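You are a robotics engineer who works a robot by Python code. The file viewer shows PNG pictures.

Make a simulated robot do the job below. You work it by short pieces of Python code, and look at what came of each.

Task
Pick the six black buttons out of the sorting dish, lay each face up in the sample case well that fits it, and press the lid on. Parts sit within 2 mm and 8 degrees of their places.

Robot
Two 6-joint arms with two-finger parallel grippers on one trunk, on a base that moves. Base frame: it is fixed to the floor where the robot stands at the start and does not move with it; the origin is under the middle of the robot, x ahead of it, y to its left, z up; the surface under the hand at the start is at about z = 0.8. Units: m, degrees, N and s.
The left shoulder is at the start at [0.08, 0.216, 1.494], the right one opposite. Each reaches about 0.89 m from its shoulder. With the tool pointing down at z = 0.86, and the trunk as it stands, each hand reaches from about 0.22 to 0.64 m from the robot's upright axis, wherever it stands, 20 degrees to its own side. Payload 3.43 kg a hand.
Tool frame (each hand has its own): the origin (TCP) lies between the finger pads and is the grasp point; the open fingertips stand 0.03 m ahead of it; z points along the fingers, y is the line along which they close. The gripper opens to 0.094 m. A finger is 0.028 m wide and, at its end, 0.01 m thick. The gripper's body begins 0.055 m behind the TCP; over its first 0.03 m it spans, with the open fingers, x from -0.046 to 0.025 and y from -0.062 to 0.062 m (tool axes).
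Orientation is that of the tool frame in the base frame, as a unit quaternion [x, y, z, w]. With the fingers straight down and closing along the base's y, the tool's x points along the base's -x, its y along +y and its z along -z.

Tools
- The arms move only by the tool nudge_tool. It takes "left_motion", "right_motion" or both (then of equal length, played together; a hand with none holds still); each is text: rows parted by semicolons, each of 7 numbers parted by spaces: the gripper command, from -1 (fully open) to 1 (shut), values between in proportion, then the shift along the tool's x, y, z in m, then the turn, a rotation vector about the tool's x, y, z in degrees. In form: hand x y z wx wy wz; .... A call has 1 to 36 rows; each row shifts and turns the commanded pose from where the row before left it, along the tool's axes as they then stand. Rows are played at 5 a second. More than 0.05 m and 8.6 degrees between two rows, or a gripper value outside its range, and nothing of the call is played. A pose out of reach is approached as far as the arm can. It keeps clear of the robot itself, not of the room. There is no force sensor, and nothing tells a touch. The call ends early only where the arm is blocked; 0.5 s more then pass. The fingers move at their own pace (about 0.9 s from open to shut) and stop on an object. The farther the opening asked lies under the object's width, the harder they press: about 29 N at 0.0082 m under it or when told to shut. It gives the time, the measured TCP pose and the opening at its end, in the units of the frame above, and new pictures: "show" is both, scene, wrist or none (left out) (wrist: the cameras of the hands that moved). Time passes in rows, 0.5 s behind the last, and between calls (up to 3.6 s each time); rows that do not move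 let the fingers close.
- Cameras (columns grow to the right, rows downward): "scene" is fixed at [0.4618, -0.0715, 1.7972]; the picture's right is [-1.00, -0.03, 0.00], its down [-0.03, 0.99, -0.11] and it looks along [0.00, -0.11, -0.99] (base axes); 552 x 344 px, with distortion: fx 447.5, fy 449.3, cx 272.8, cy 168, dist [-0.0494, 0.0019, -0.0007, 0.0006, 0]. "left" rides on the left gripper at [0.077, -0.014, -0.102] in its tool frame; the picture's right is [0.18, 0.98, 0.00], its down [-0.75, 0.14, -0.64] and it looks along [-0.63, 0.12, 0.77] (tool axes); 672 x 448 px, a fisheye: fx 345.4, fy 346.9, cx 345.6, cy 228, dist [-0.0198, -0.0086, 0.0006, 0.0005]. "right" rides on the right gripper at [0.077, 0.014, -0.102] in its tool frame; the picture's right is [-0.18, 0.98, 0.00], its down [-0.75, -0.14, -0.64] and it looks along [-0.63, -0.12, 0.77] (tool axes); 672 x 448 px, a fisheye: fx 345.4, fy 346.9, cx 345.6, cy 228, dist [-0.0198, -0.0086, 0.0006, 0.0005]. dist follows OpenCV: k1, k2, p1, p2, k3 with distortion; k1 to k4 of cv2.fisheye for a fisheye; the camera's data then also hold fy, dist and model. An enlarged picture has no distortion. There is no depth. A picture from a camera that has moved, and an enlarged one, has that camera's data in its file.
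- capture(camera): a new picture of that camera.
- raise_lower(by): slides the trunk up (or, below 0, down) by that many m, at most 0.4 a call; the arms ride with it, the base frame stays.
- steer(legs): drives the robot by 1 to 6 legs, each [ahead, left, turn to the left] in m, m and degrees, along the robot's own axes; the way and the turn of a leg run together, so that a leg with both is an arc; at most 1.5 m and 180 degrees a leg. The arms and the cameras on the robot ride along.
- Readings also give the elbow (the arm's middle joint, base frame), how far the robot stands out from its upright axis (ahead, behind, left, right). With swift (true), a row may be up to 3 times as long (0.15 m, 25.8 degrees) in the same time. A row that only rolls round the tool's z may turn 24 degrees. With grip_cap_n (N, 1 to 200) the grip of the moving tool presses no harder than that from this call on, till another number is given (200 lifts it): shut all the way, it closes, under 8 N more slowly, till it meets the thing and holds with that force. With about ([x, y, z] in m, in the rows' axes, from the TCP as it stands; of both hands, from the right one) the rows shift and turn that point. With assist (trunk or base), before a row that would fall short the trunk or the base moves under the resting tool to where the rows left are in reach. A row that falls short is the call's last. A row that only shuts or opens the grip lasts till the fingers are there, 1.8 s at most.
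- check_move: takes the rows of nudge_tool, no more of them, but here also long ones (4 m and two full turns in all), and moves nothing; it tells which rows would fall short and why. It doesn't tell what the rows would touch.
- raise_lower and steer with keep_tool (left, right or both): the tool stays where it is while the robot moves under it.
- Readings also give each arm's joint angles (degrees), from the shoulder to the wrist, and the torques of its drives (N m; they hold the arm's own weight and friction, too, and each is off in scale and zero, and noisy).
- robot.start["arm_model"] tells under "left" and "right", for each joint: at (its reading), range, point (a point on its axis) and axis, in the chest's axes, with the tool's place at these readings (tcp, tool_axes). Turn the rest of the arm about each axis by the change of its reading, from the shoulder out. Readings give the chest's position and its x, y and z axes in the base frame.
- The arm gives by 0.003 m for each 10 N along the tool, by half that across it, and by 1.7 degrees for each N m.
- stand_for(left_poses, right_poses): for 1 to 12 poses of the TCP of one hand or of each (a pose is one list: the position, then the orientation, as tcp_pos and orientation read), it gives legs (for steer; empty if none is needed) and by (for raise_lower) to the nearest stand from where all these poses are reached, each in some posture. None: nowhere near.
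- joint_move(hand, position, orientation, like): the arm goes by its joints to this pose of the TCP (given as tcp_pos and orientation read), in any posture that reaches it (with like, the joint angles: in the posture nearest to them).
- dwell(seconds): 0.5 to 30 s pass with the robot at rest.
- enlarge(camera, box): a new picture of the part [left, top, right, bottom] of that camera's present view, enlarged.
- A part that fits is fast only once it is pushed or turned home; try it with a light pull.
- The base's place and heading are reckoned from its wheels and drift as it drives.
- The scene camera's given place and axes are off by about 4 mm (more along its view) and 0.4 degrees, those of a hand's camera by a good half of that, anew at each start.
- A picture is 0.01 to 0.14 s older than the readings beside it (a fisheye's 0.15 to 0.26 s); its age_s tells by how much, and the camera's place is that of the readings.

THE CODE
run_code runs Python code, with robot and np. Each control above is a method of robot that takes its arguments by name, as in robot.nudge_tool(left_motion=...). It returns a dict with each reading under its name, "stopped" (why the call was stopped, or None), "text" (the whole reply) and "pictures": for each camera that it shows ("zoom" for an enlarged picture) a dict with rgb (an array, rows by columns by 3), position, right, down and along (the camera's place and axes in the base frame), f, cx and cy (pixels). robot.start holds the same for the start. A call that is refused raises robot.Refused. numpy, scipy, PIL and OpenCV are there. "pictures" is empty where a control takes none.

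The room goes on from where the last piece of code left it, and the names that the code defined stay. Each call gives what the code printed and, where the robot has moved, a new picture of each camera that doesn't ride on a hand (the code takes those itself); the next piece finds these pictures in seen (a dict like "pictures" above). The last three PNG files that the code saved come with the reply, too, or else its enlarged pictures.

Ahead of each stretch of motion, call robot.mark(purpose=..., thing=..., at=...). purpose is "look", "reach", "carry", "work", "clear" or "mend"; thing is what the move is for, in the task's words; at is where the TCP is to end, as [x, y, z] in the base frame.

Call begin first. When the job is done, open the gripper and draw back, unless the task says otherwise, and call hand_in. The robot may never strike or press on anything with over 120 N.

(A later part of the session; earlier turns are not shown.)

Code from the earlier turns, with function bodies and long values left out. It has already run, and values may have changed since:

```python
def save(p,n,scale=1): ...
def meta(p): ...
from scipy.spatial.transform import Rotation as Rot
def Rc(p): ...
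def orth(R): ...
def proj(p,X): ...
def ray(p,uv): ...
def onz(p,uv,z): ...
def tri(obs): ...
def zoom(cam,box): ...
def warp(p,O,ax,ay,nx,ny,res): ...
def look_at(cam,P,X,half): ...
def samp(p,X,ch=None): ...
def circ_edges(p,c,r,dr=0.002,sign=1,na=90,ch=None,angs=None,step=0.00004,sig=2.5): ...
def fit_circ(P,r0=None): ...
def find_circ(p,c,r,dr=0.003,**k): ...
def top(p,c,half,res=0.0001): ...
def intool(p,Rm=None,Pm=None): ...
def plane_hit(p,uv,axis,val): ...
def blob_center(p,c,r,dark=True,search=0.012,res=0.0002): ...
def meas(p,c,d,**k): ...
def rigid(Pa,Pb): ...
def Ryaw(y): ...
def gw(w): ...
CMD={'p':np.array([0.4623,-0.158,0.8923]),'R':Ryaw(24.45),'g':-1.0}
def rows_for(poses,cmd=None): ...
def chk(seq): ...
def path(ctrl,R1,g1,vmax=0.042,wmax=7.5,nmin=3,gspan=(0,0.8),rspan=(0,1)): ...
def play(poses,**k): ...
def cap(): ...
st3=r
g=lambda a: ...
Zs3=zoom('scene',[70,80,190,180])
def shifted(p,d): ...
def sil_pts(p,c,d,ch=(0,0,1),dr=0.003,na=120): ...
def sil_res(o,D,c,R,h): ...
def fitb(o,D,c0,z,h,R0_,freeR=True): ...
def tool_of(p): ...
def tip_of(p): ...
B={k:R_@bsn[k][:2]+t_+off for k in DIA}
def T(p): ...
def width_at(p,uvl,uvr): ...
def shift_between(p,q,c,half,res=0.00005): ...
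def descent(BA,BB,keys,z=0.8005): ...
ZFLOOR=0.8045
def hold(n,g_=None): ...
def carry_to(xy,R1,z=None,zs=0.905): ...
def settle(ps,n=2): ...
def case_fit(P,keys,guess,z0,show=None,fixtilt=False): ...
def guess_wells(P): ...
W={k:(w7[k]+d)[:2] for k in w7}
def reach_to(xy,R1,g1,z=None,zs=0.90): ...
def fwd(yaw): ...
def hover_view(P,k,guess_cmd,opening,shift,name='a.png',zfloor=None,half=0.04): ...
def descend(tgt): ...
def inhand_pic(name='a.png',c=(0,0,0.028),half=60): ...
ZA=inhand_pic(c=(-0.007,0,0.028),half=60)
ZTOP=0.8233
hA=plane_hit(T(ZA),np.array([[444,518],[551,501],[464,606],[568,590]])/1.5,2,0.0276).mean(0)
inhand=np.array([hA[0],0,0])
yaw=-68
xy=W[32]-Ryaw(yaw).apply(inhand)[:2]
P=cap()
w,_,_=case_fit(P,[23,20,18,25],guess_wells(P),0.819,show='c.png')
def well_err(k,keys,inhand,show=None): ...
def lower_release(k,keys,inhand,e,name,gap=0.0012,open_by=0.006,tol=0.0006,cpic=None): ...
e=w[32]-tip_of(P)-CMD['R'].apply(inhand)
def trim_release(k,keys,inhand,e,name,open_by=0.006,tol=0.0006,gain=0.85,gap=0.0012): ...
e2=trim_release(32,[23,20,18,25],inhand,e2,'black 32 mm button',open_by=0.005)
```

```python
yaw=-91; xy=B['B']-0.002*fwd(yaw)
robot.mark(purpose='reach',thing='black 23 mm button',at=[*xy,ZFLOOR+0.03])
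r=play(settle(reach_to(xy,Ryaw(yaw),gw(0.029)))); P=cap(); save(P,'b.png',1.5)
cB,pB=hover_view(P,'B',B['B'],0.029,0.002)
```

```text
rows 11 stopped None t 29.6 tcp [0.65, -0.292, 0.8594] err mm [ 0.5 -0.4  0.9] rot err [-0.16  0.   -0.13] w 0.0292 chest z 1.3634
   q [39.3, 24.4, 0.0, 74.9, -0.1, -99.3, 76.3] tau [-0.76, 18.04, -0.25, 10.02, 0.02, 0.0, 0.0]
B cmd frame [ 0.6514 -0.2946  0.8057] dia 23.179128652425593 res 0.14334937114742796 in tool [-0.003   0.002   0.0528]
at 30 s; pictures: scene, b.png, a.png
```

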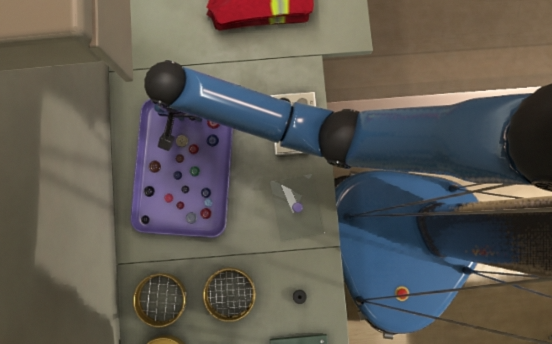

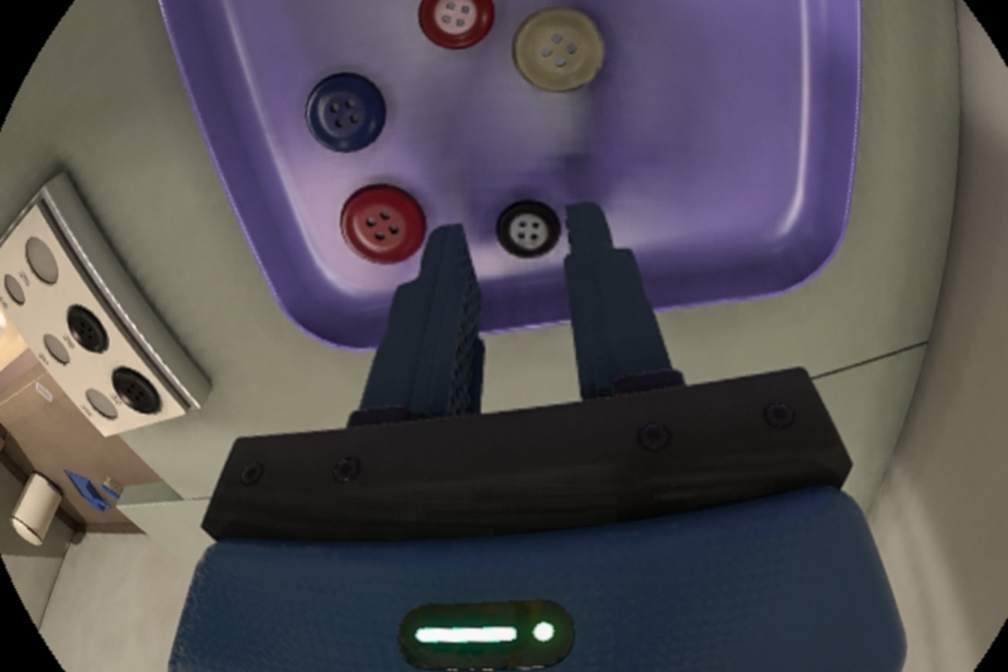

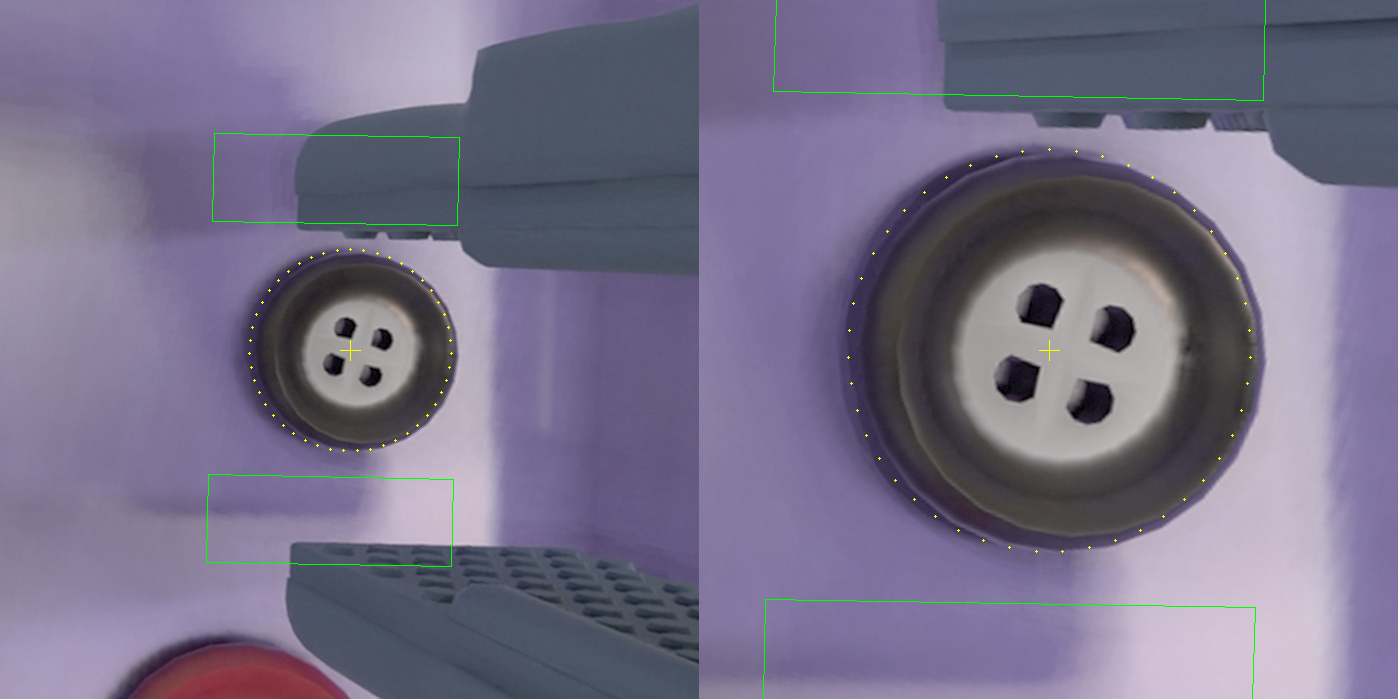

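```python
def grab(tgt):
    h=CMD['p'][2]-tgt[2]
    ps=path([tgt+[0,0,h*0.85],tgt+[0,0,h*0.45],tgt],CMD['R'],CMD['g'],vmax=0.009)
    return play(ps+[ps[-1],(ps[-1][0],ps[-1][1],1.0)])
tgt=np.r_[cB[:2]-0.0005*fwd(-91),0.8336]
robot.mark(purpose='reach',thing='black 23 mm button',at=list(tgt))
r=grab(tgt); ZB=inhand_pic(half=50)
```

```text
rows 6 stopped None t 31.6 tcp [0.6496, -0.2948, 0.834] err mm [-1.8 -0.7  0.4] rot err [-0.16  0.   -0.13] w 0.022 chest z 1.3634
   q [39.5, 24.9, 0.0, 69.8, -0.1, -94.7, 76.1] tau [-0.45, 17.55, -0.35, 9.96, 0.09, -0.02, -0.03]
at 32 s; pictures: scene, a.png
```

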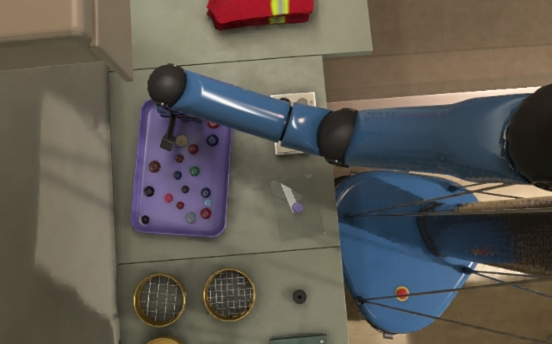

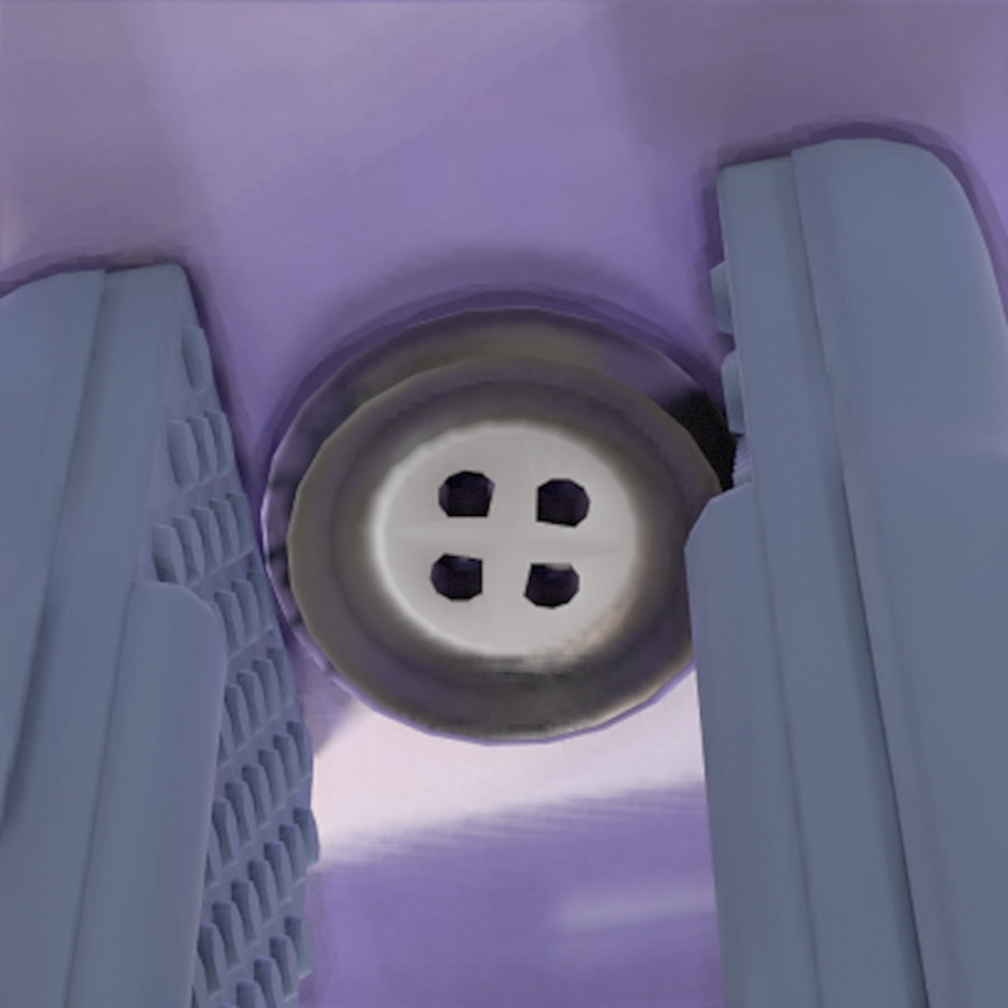

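```python
h=plane_hit(T(ZB),np.array([[467,494],[562,502],[457,577],[552,585]])/1.5,2,0.0280).mean(0); print(h)
inhand=np.array([h[0],0,0]); yaw=-84
xy=W[23]-Ryaw(yaw).apply(inhand)[:2]
robot.mark(purpose='carry',thing='black 23 mm button to its well',at=[*xy,ZTOP+0.031])
r=play(settle(carry_to(xy,Ryaw(yaw)),3))
Z=inhand_pic('b.png',half=50)
e=well_err(23,[20,18,25],inhand,show='c.png')
```

```text
[-0.0012  0.0001  0.028 ]
rows 14 stopped None t 34.5 tcp [0.4014, -0.3259, 0.8644] err mm [-0.7  0.4 -0.9] rot err [ 0.01 -0.16 -0.41] w 0.0219 chest z 1.3634
   q [58.9, -9.4, 0.0, 118.7, 0.1, -109.2, 49.8] tau [-0.38, 6.57, -0.23, 9.33, 0.05, -0.1, -0.01]
case centre [ 0.4198 -0.2874  0.8177] yaw 6.39 tilt -0.16 0.03 clear 0.55 inl 0.97
well-button mm [  1.0462  -0.1012 -12.2556]
at 35 s; pictures: scene, b.png, c.png
```

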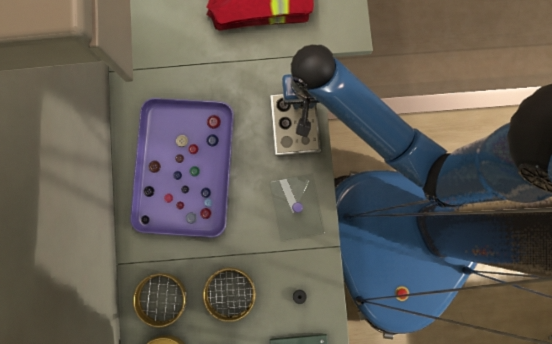

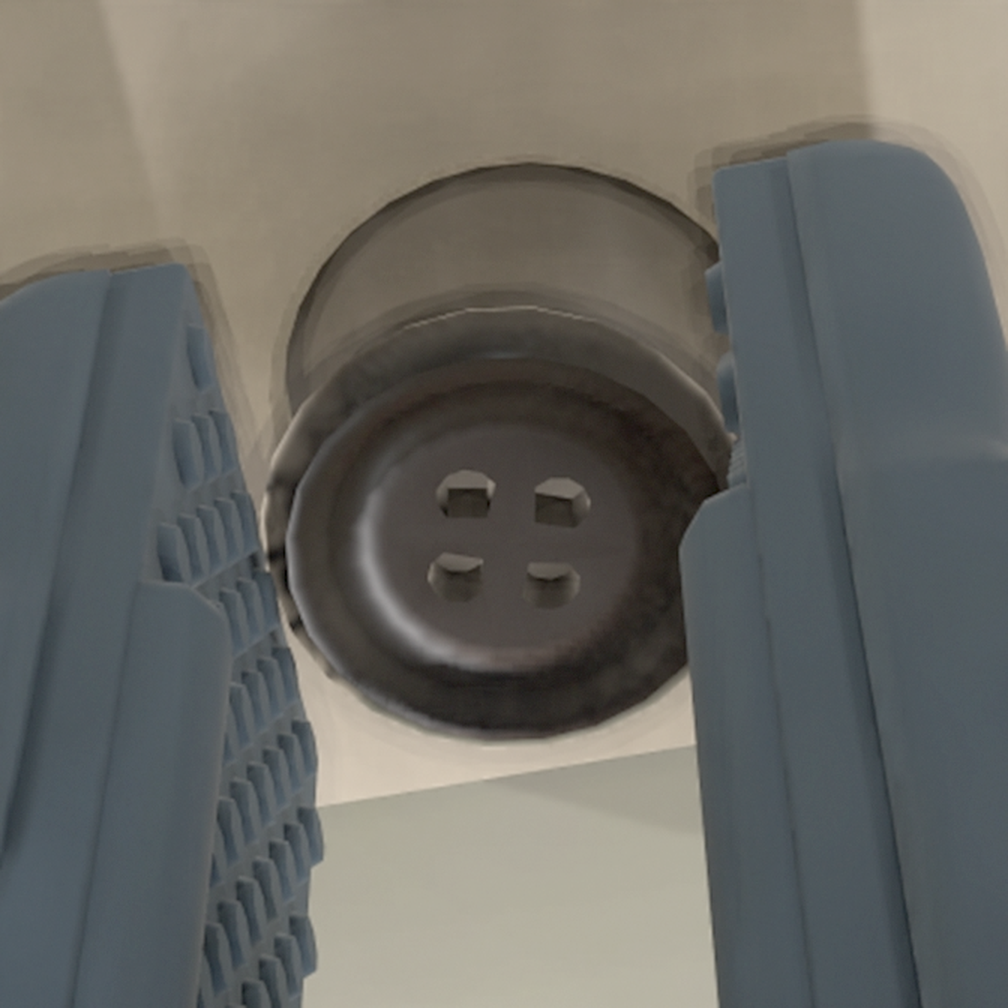

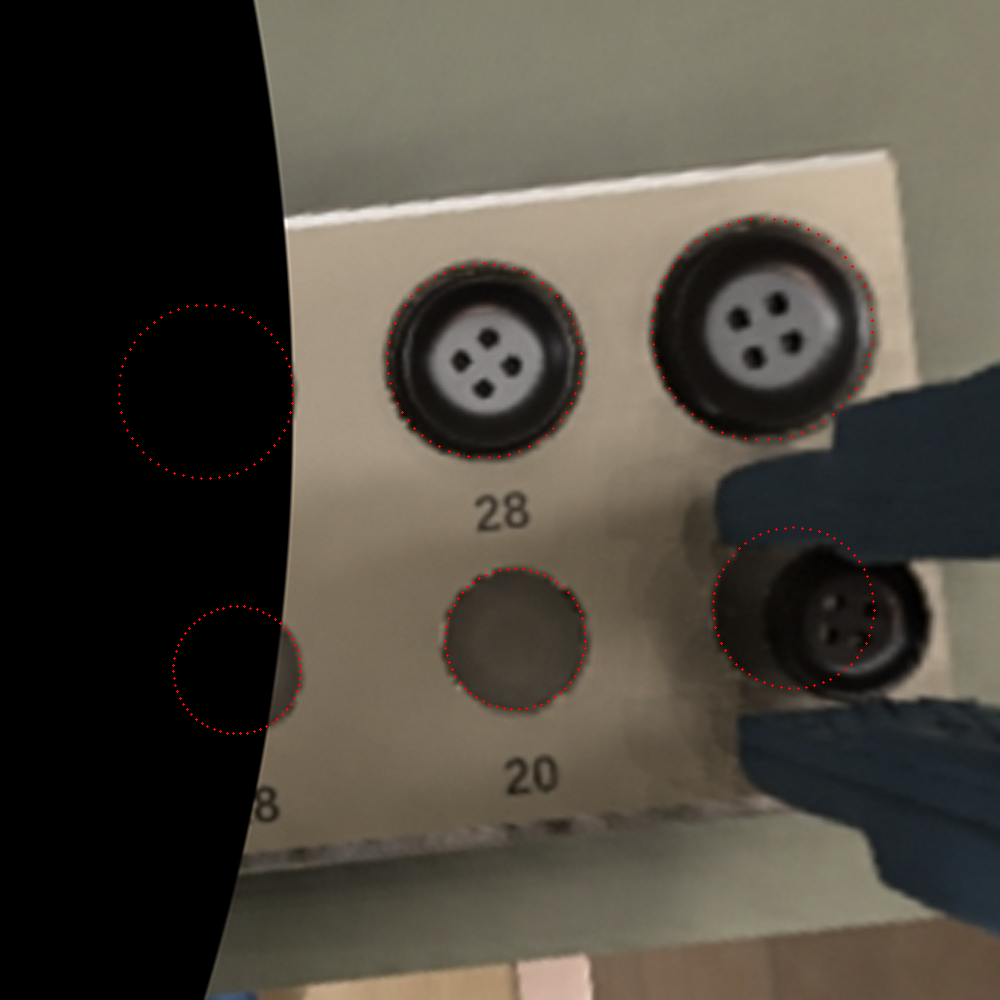

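```python
e1=e.copy(); e1[:2]*=0.2
e2=lower_release(23,[20,18,25],inhand,e1,'black 23 mm button',open_by=0.004,gap=0.0011)
```

```text
rows 5 stopped None t 35.6 tcp [0.4021, -0.3265, 0.8532] err mm [-0.2 -0.2 -0.9] rot err [ 0.01 -0.16 -0.41] w 0.0219 chest z 1.3634
   q [58.8, -9.7, 0.0, 116.9, 0.1, -107.2, 49.9] tau [-0.51, 5.66, -0.24, 9.79, 0.03, -0.04, -0.01]
case centre [ 0.4207 -0.285   0.8167] yaw 6.34 tilt -0.01 -0.00 clear 0.55 inl 0.98
well-button mm [ 0.4613 -0.0652 -1.5363]
rows 2 stopped None t 36.6 tcp [0.4022, -0.3265, 0.8532] err mm [-0.1 -0.2 -0.9] rot err [ 0.09 -0.08 -0.41] w 0.0271 chest z 1.3634
   q [58.8, -9.7, 0.0, 116.9, 0.0, -107.2, 49.9] tau [-0.54, 6.08, -0.03, 9.27, 0.08, -0.02, -0.01]
released
at 37 s; pictures: scene, a.png, b.png
```

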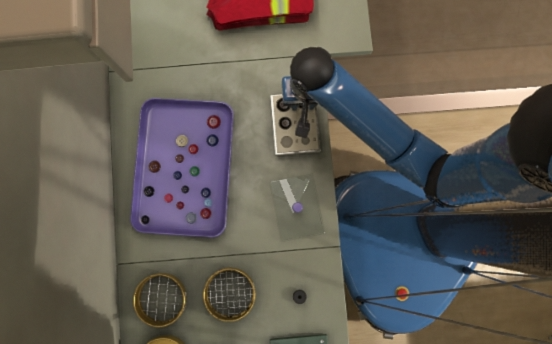

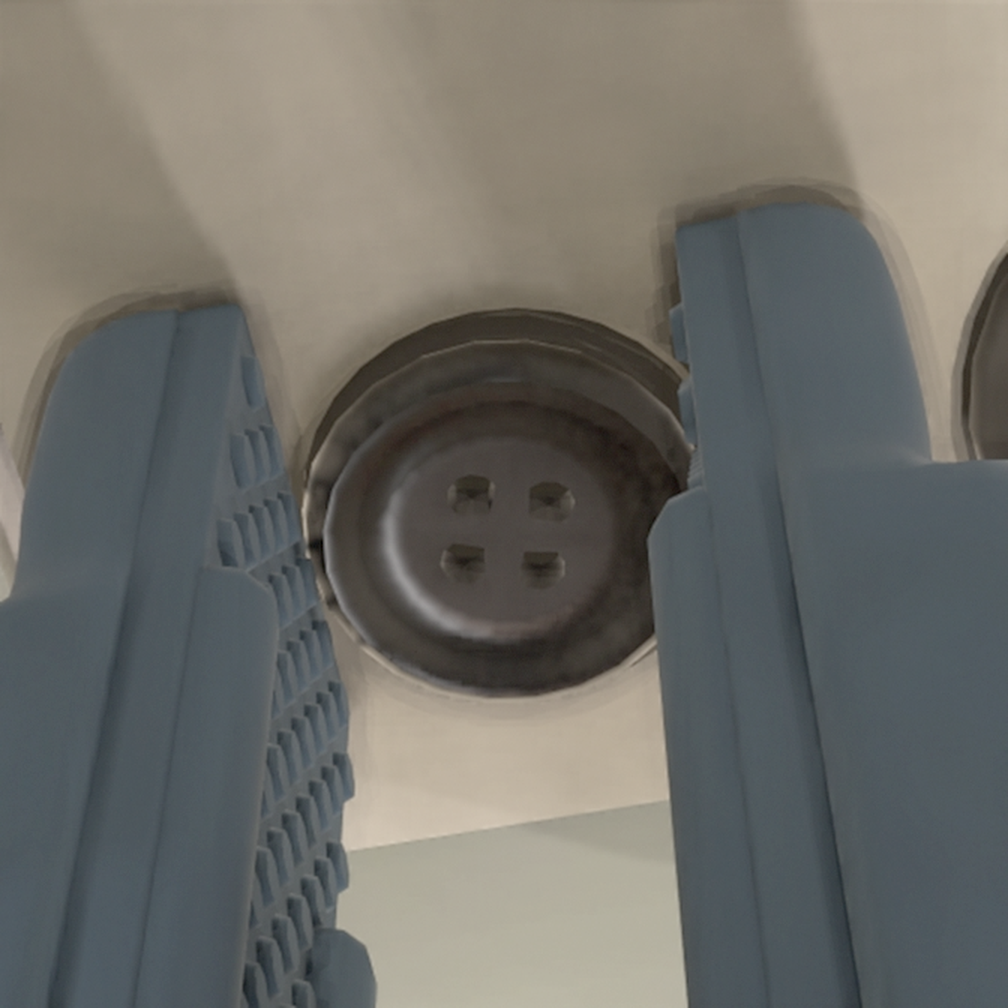

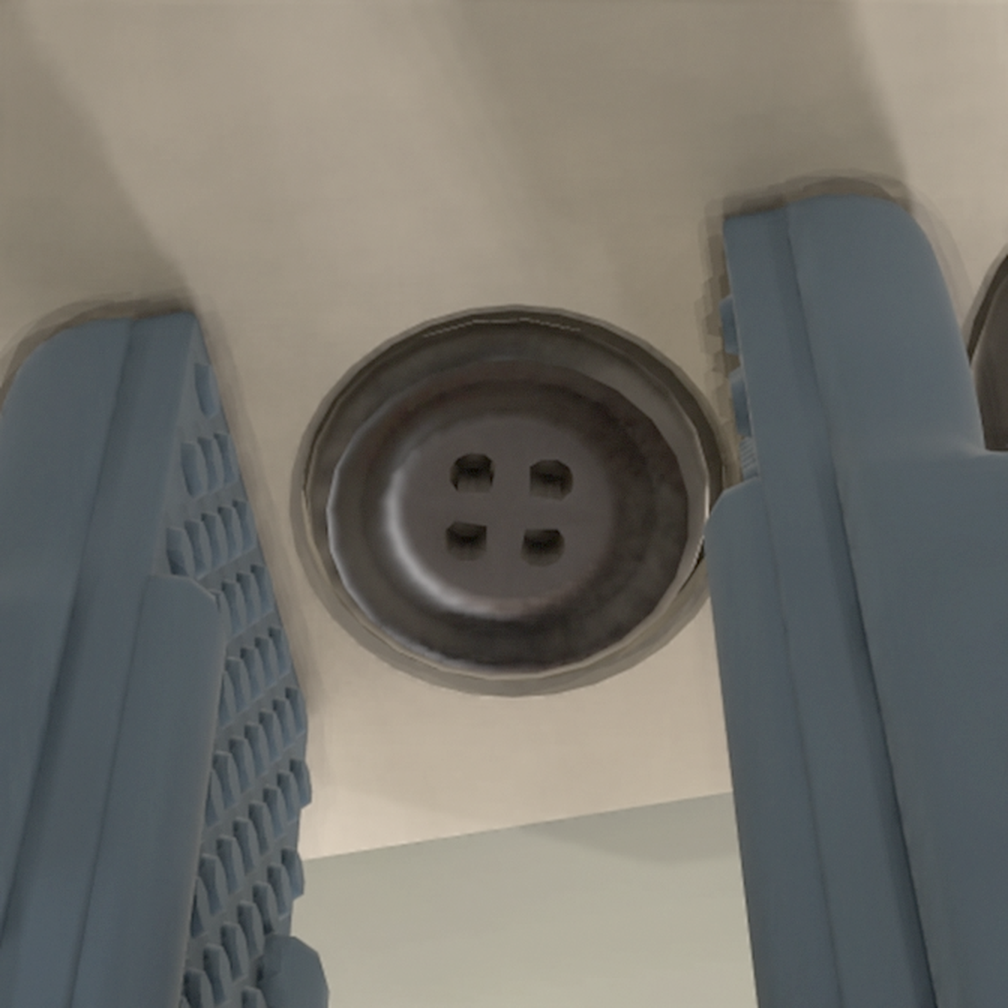

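```python
yaw=-1.5; xy=B['D']-0.003*fwd(yaw)
robot.mark(purpose='reach',thing='black 25 mm button',at=[*xy,ZFLOOR+0.03])
r=play(settle(reach_to(xy,Ryaw(yaw),gw(0.032)))); P=cap(); PD=P; save(P,'c.png',1.5)
cD,pD=hover_view(P,'D',B['D'],0.032,0.003)
cF,pF=hover_view(P,'F',B['F'],0.024,0.0,name='b.png')
cE,pE=hover_view(P,'E',B['E'],0.024,0.0,name='e.png')
ZFD=look_at('right',P,np.r_[B['F'],0.80],75)
save(P,'c.png',1.5)
```

```text
rows 22 stopped None t 41.1 tcp [0.7362, -0.1192, 0.8577] err mm [-0.1 -1.5 -0.8] rot err [ 0.11 -0.   -0.22] w 0.0306 chest z 1.3634
   q [20.1, 39.6, 0.0, 49.0, 0.1, -88.6, 6.0] tau [-0.62, 22.11, -0.35, 9.93, 0.0, 0.0, -0.01]
D cmd frame [ 0.7381 -0.12    0.8057] dia 24.149668710772282 res 0.1366005796970115 in tool [-0.0019 -0.0023  0.0528]
F cmd frame [ 0.7435 -0.0565  0.8057] dia 19.061250864513756 res 0.09608461366400999 in tool [-0.0056  0.0613  0.0529]
E cmd frame [ 0.6573 -0.1269  0.8057] dia 18.098883201456545 res 0.054698209800378185 in tool [ 0.0787 -0.0114  0.0528]
at 41 s; pictures: scene, b.png, e.png, c.png
```

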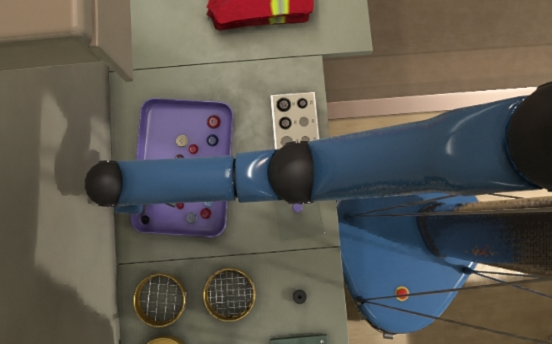

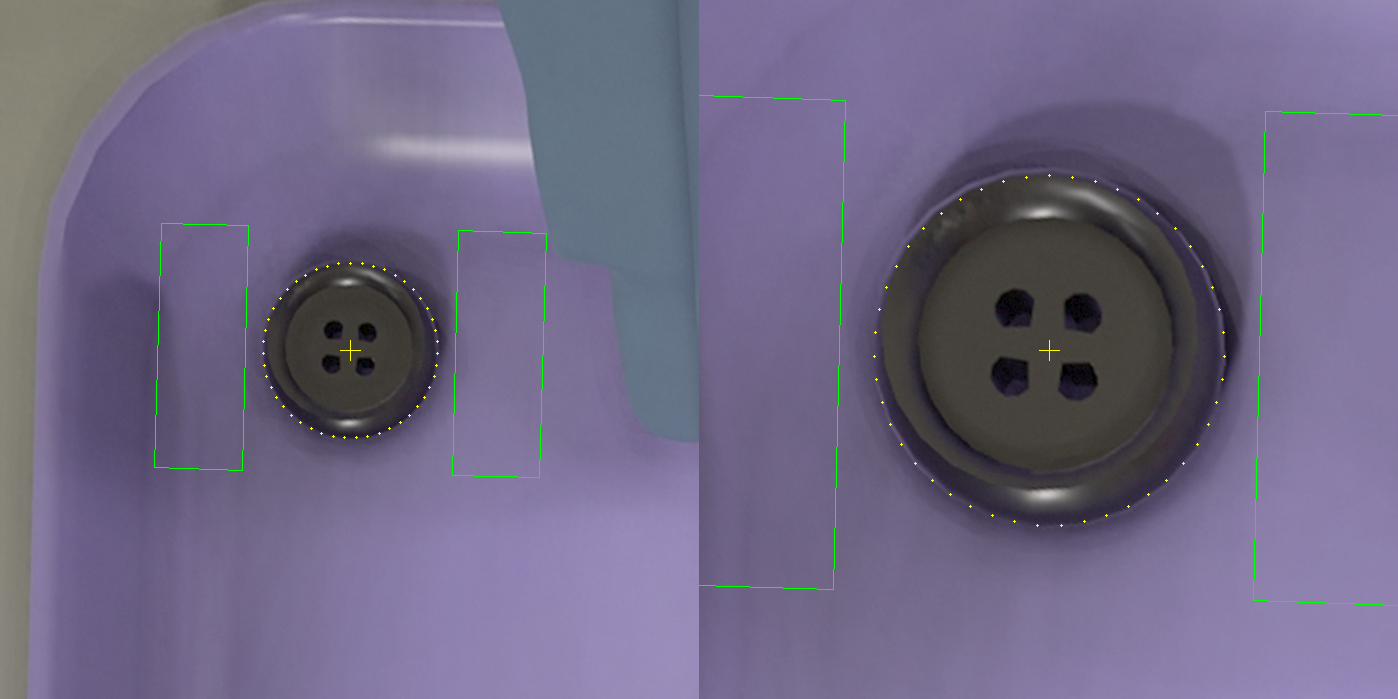

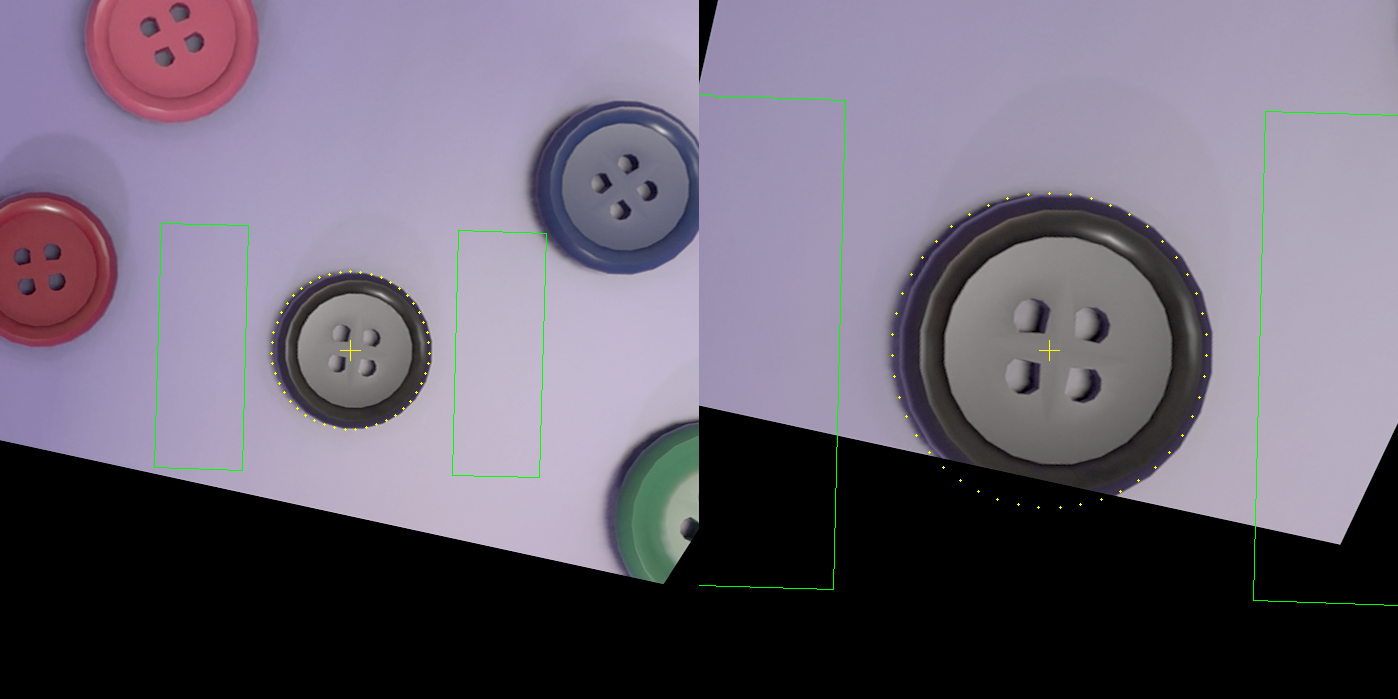

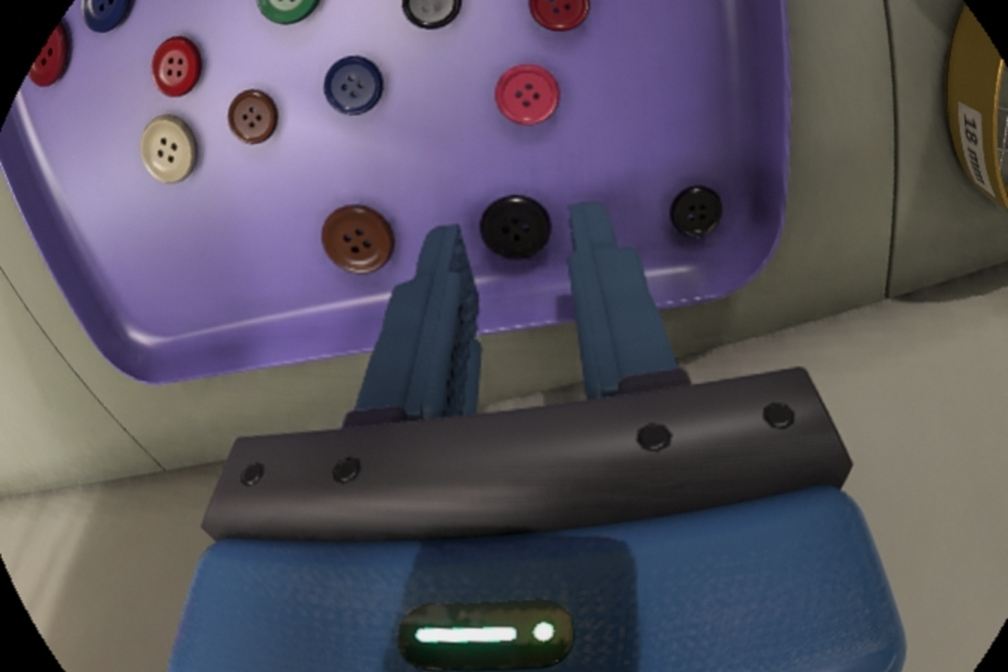

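```python
B['D']=cD[:2];B['F']=cF[:2];B['E']=cE[:2]
tgt=np.r_[cD[:2]-0.003*fwd(-1.5),0.8337]
robot.mark(purpose='reach',thing='black 25 mm button',at=list(tgt))
r=grab(tgt); ZD=inhand_pic(half=50)
```

```text
rows 6 stopped None t 43.3 tcp [0.7353, -0.1219, 0.8336] err mm [ 0.2 -2.  -0.1] rot err [ 0.    0.   -0.22] w 0.0239 chest z 1.3634
   q [20.3, 40.4, 0.0, 43.2, 0.0, -83.6, 5.9] tau [-0.62, 22.05, -0.21, 8.65, 0.02, 0.03, 0.0]
at 43 s; pictures: scene, a.png
```

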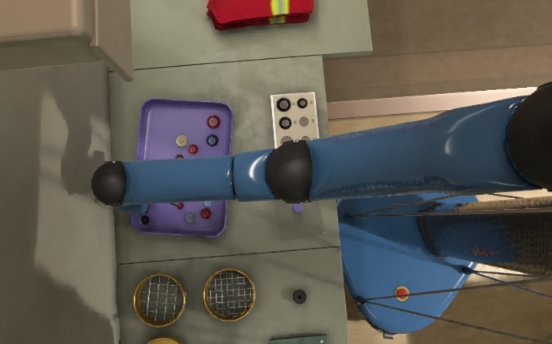

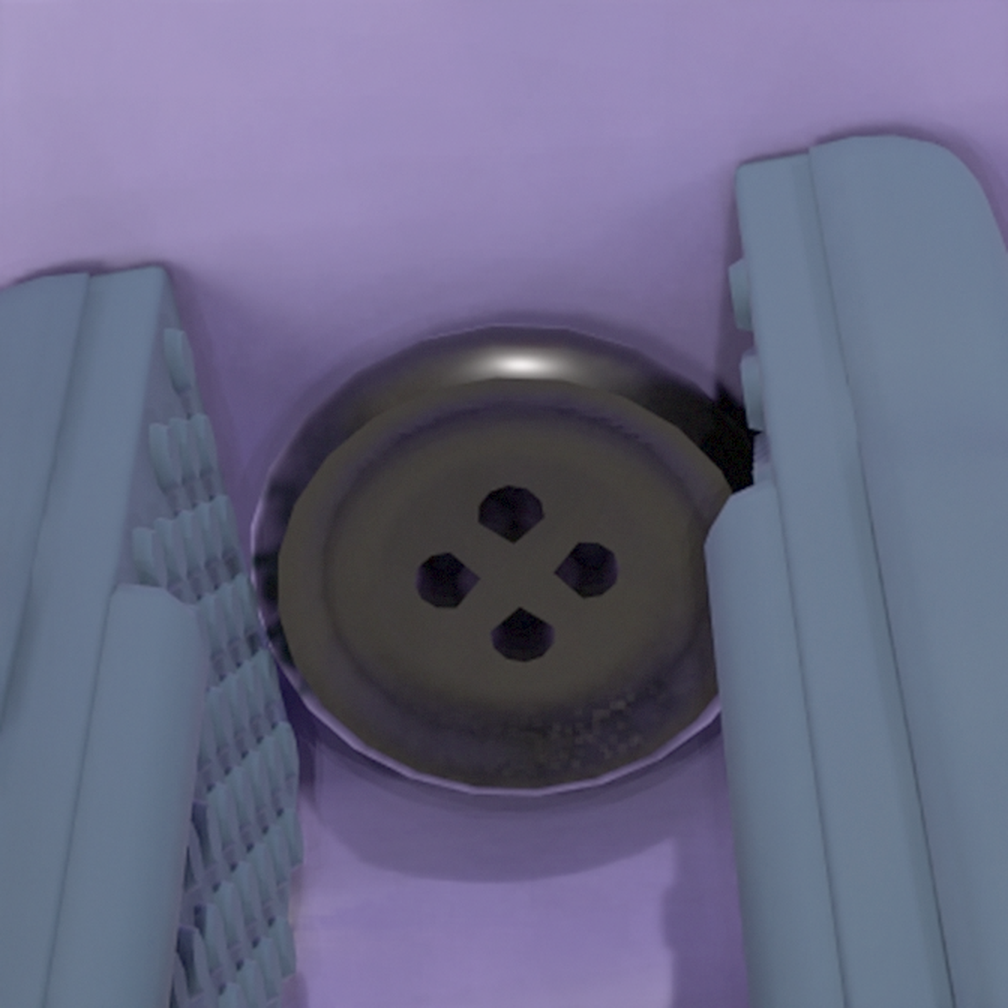

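```python
h=plane_hit(T(ZD),np.array([[510,513],[446,580],[587,569],[523,635]])/1.5,2,0.0279).mean(0); print(h)
inhand=np.array([h[0],0,0]); yaw=6
xy=W[25]-Ryaw(yaw).apply(inhand)[:2]
robot.mark(purpose='carry',thing='black 25 mm button to its well',at=[*xy,ZTOP+0.031])
r=play(settle(carry_to(xy,Ryaw(yaw)),2))
Z=inhand_pic('b.png',half=50)
e=well_err(25,[20,18],inhand,show='c.png')
PL_a=cap(); ZLa=zoom('right',[440,0,672,230]); save(ZLa,'a.png',1.6)
```

```text
[-0.0031  0.0001  0.0279]
rows 16 stopped None t 46.6 tcp [0.43, -0.2383, 0.8645] err mm [-1.5  1.3 -0.8] rot err [-0.23 -0.01 -0.16] w 0.0239 chest z 1.3634
   q [40.1, -11.2, 0.0, 120.4, -0.2, -109.0, -21.5] tau [-0.9, 5.84, -0.29, 9.14, -0.04, -0.11, 0.04]
case centre [ 0.4213 -0.2834  0.8178] yaw 6.50 tilt -0.05 -0.03 clear 0.57 inl 0.98
well-button mm [  0.9477  -1.0903 -12.6582]
at 47 s; pictures: scene, b.png, c.png, a.png
```

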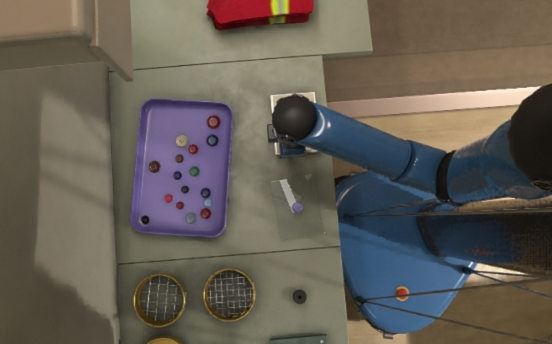

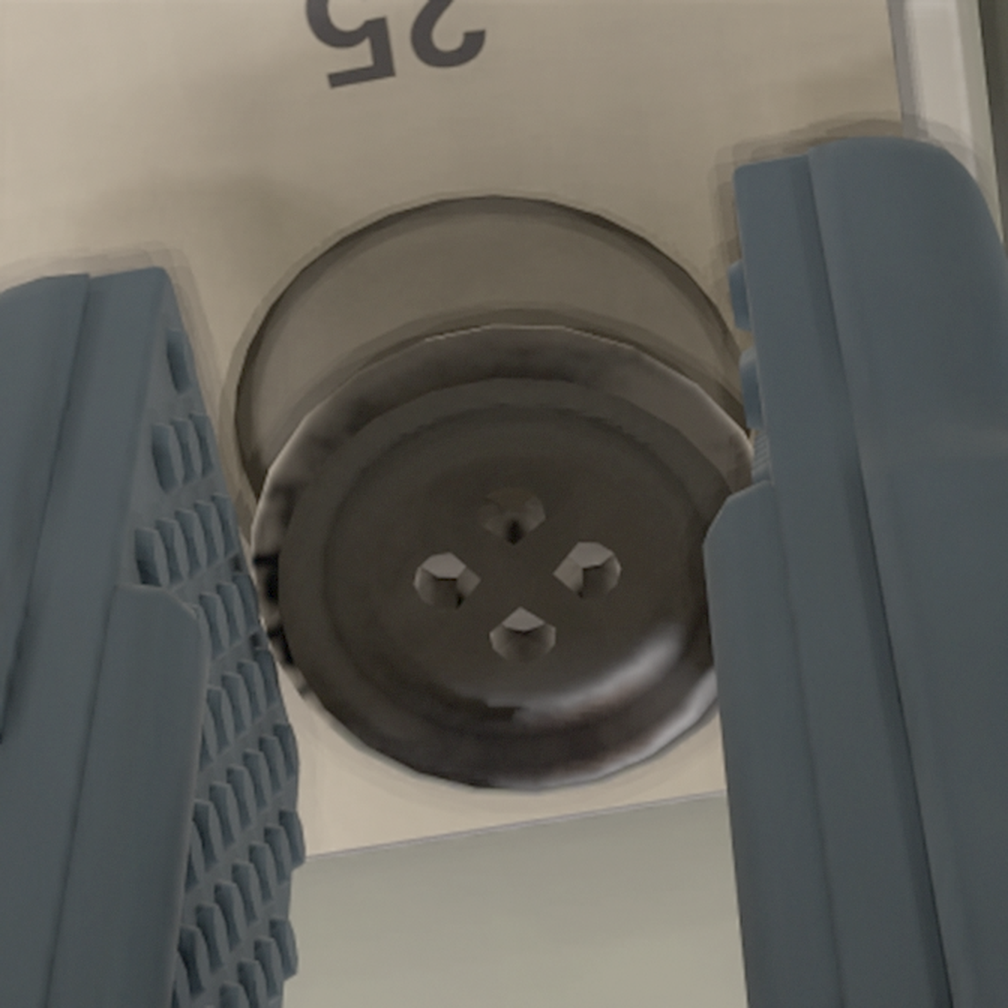

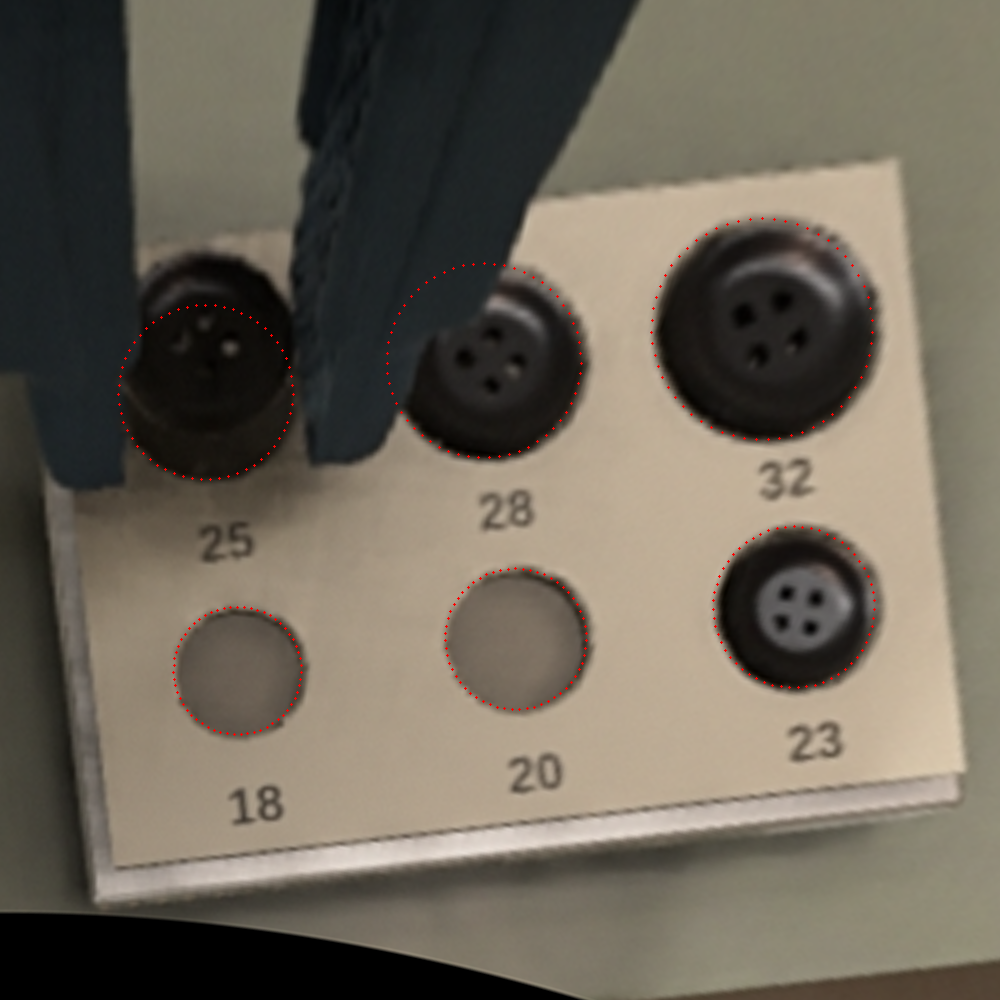

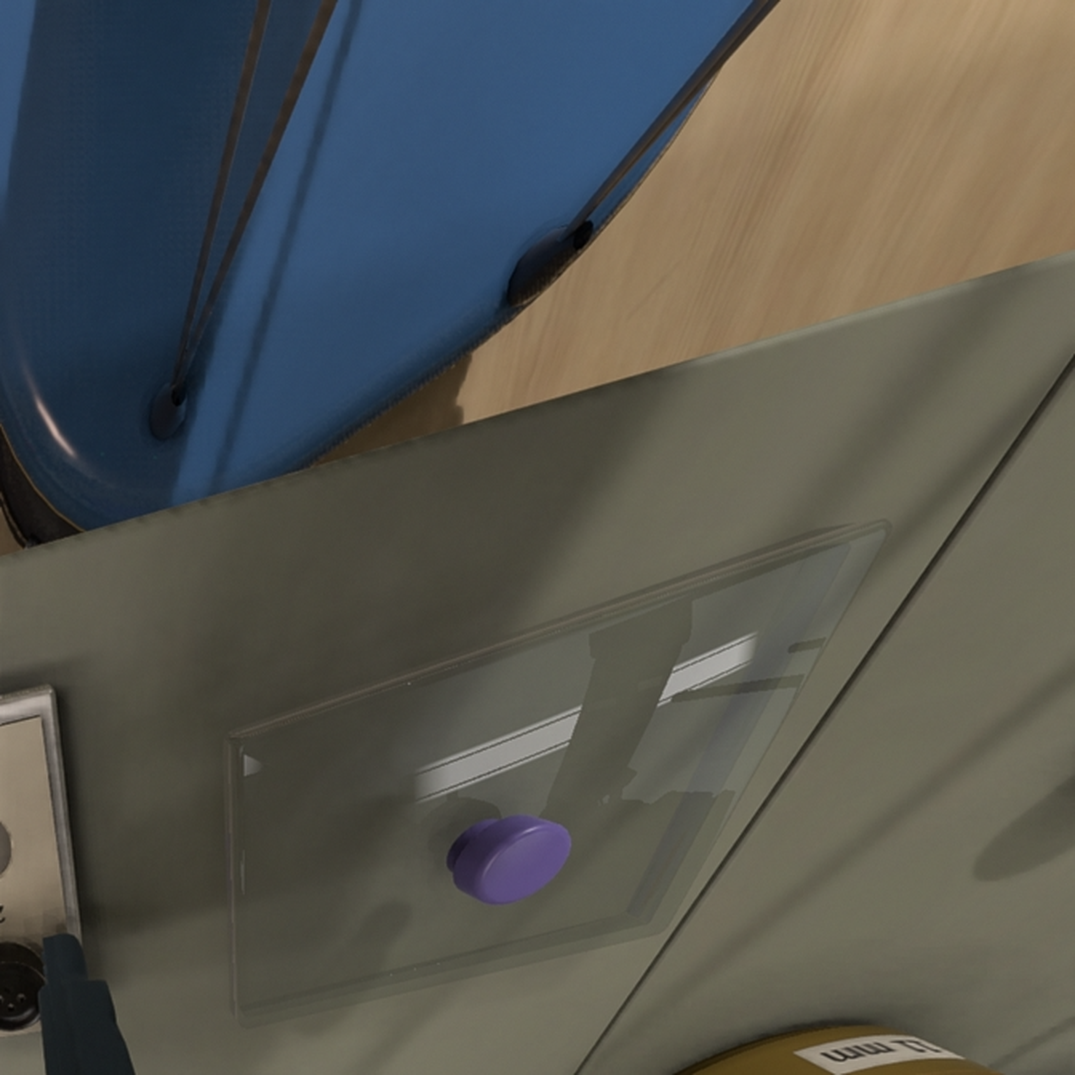

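```python
PK=cap(); wK,ywK,ccK=case_fit(PK,[20,18],guess_wells(PK),0.8185)
RK=Rot.from_euler('z',ywK,degrees=True)
KZ={}
for nm,q in dict(nl=(-0.04,0.058),nr=(-0.04,-0.058),fr=(0.04,-0.058),nm=(-0.04,0),m1=(-0.005,0.035),m2=(-0.005,-0.025),fl=(0.02,0.058)).items():
    KZ[nm]=look_at('right',PK,ccK+RK.apply([*q,0]),55)
KZall=zoom('right',[90,0,400,220])
ZLa2=[look_at('right',PK,[x,y,0.80],50) for x,y in ((0.38,-0.165),(0.465,-0.145),(0.35,-0.04),(0.44,-0.02),(0.405,-0.095))]
e1=e.copy(); e1[0]=0.0004; e1[1]=-0.0009
e2=lower_release(25,[20,18],inhand,e1,'black 25 mm button',open_by=0.004,gap=0.0011)
```

```text
case centre [ 0.4213 -0.2834  0.8178] yaw 6.51 tilt -0.04 -0.04 clear 0.57 inl 0.98
rows 5 stopped None t 47.7 tcp [0.4301, -0.2408, 0.8537] err mm [-1.8 -0.3 -0. ] rot err [-0.23 -0.01 -0.16] w 0.0239 chest z 1.3634
   q [40.4, -11.3, 0.0, 118.4, -0.2, -107.0, -21.8] tau [-0.45, 5.37, -0.2, 9.27, 0.1, -0.01, 0.01]
case centre [ 0.4207 -0.2849  0.8181] yaw 6.51 tilt -0.00 -0.04 clear 0.57 inl 0.97
well-button mm [ 0.1081  0.4491 -1.4274]
rows 2 stopped None t 48.7 tcp [0.4302, -0.2407, 0.8537] err mm [-1.7 -0.2 -0. ] rot err [-0.23 -0.01 -0.16] w 0.0286 chest z 1.3634
   q [40.4, -11.3, 0.0, 118.4, -0.2, -107.0, -21.8] tau [-0.6, 5.51, -0.24, 9.32, 0.0, 0.01, -0.01]
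released
at 49 s; pictures: scene, a.png, b.png
```

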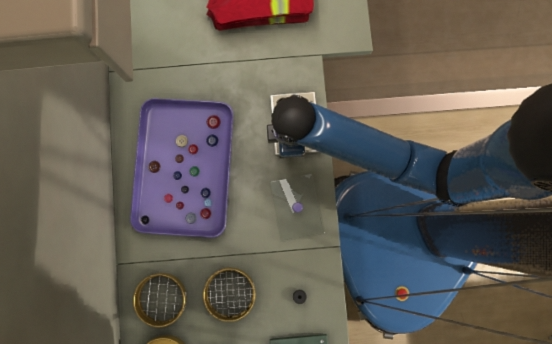

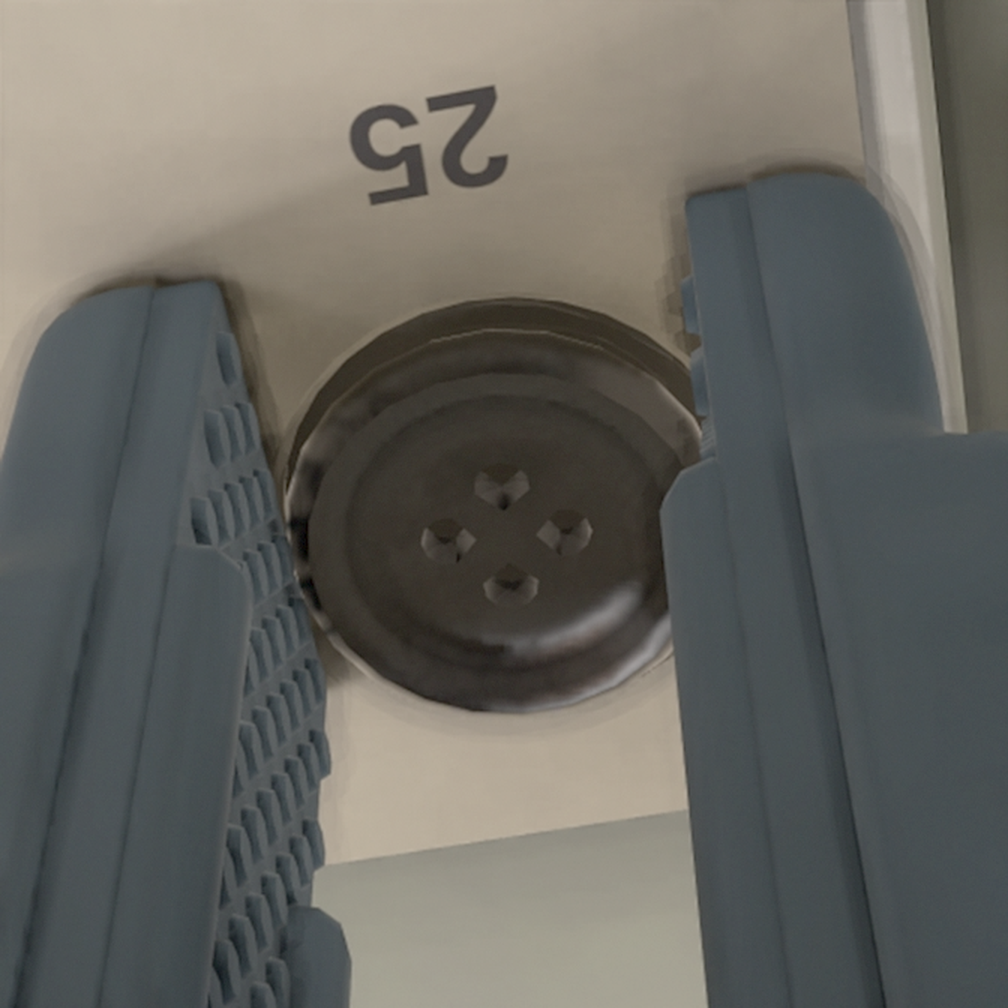

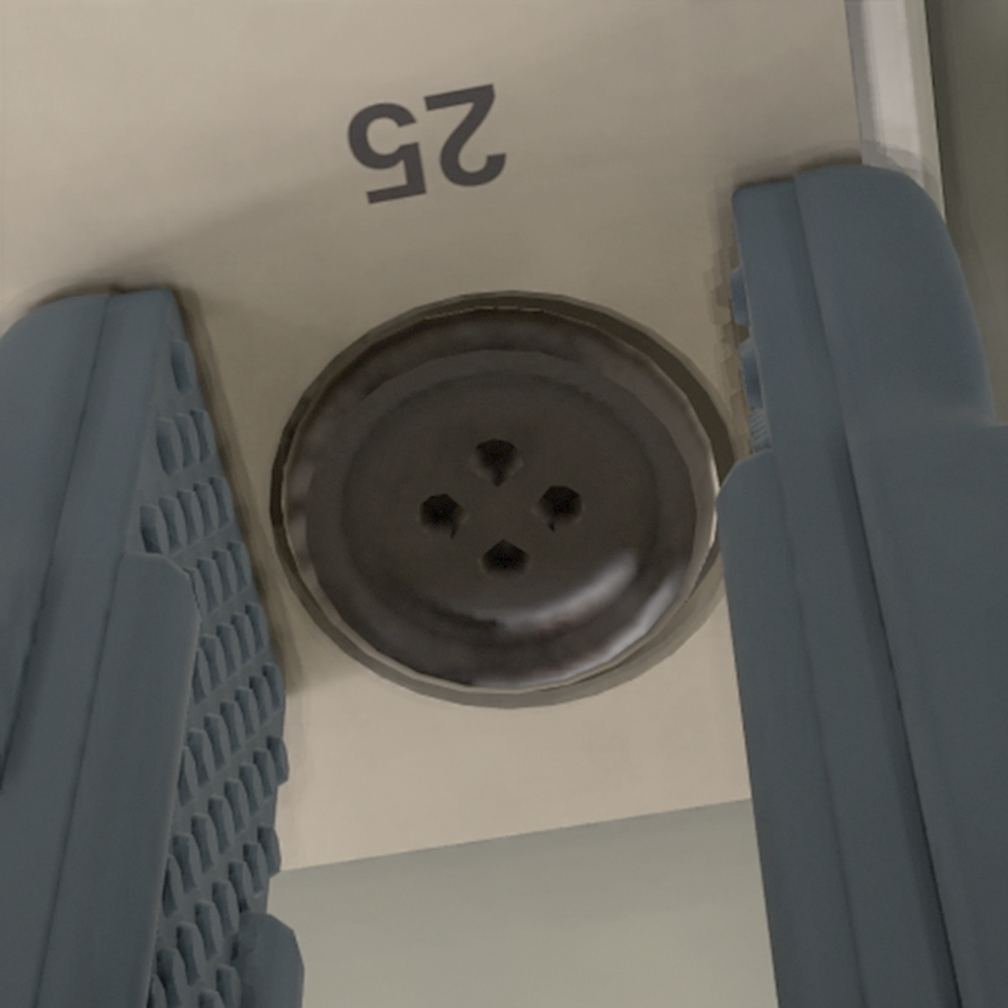

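```python
print('body corner',onz(Zs3,np.array([[467,530],[490,548],[660,557],[500,555]])/2,0.96),'tcp',st3['right_tcp_pos'])
def reach_to(xy,R1,g1,z=None,zs=0.90):
    p0=CMD['p']; z=ZFLOOR+0.03+0.024 if z is None else z; e=np.r_[xy,z]
    return path([np.r_[p0[:2],zs-0.008],np.r_[p0[:2]*0.85+xy*0.15,zs-0.008],np.r_[p0[:2]*0.1+xy*0.9,zs],e],R1,g1,rspan=(0.08,0.95),gspan=(0.15,0.1501))
yaw=43; xy=B['F']-0.010*fwd(yaw)
for y2 in (60,75,96):
    q=W[20]-0.010*fwd(y2); print(y2,chk([(np.r_[q+[0.06,0.03],0.88],Ryaw(y2),0),(np.r_[q,0.866],Ryaw(y2),0),(np.r_[q+[-0.002,0.002],0.852],Ryaw(y2),0)])[:120])
ps=settle(reach_to(xy,Ryaw(yaw),gw(0.024))); print(chk(ps))
```

```text
body corner [[ 0.7604 -0.1763  0.96  ]
 [ 0.7538 -0.1715  0.96  ]
 [ 0.707  -0.1703  0.96  ]
 [ 0.7509 -0.1696  0.96  ]] tcp [0.7366, -0.2218, 0.8594]
60 right hand would fall short: row 2, 3 (row 2: the arm would meet the robot's body; short by 0.006 m and 0.0 degrees; no 
75 right hand would fall short: row 3 (row 3: the arm would meet the robot's body; short by 0.013 m and 0.0 degrees; no cle
96 right hand would fall short: row 3 (row 3: the arm would meet the robot's body; short by 0.005 m and 0.0 degrees; no cle
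every row is in reach
at 49 s; pictures: scene
```

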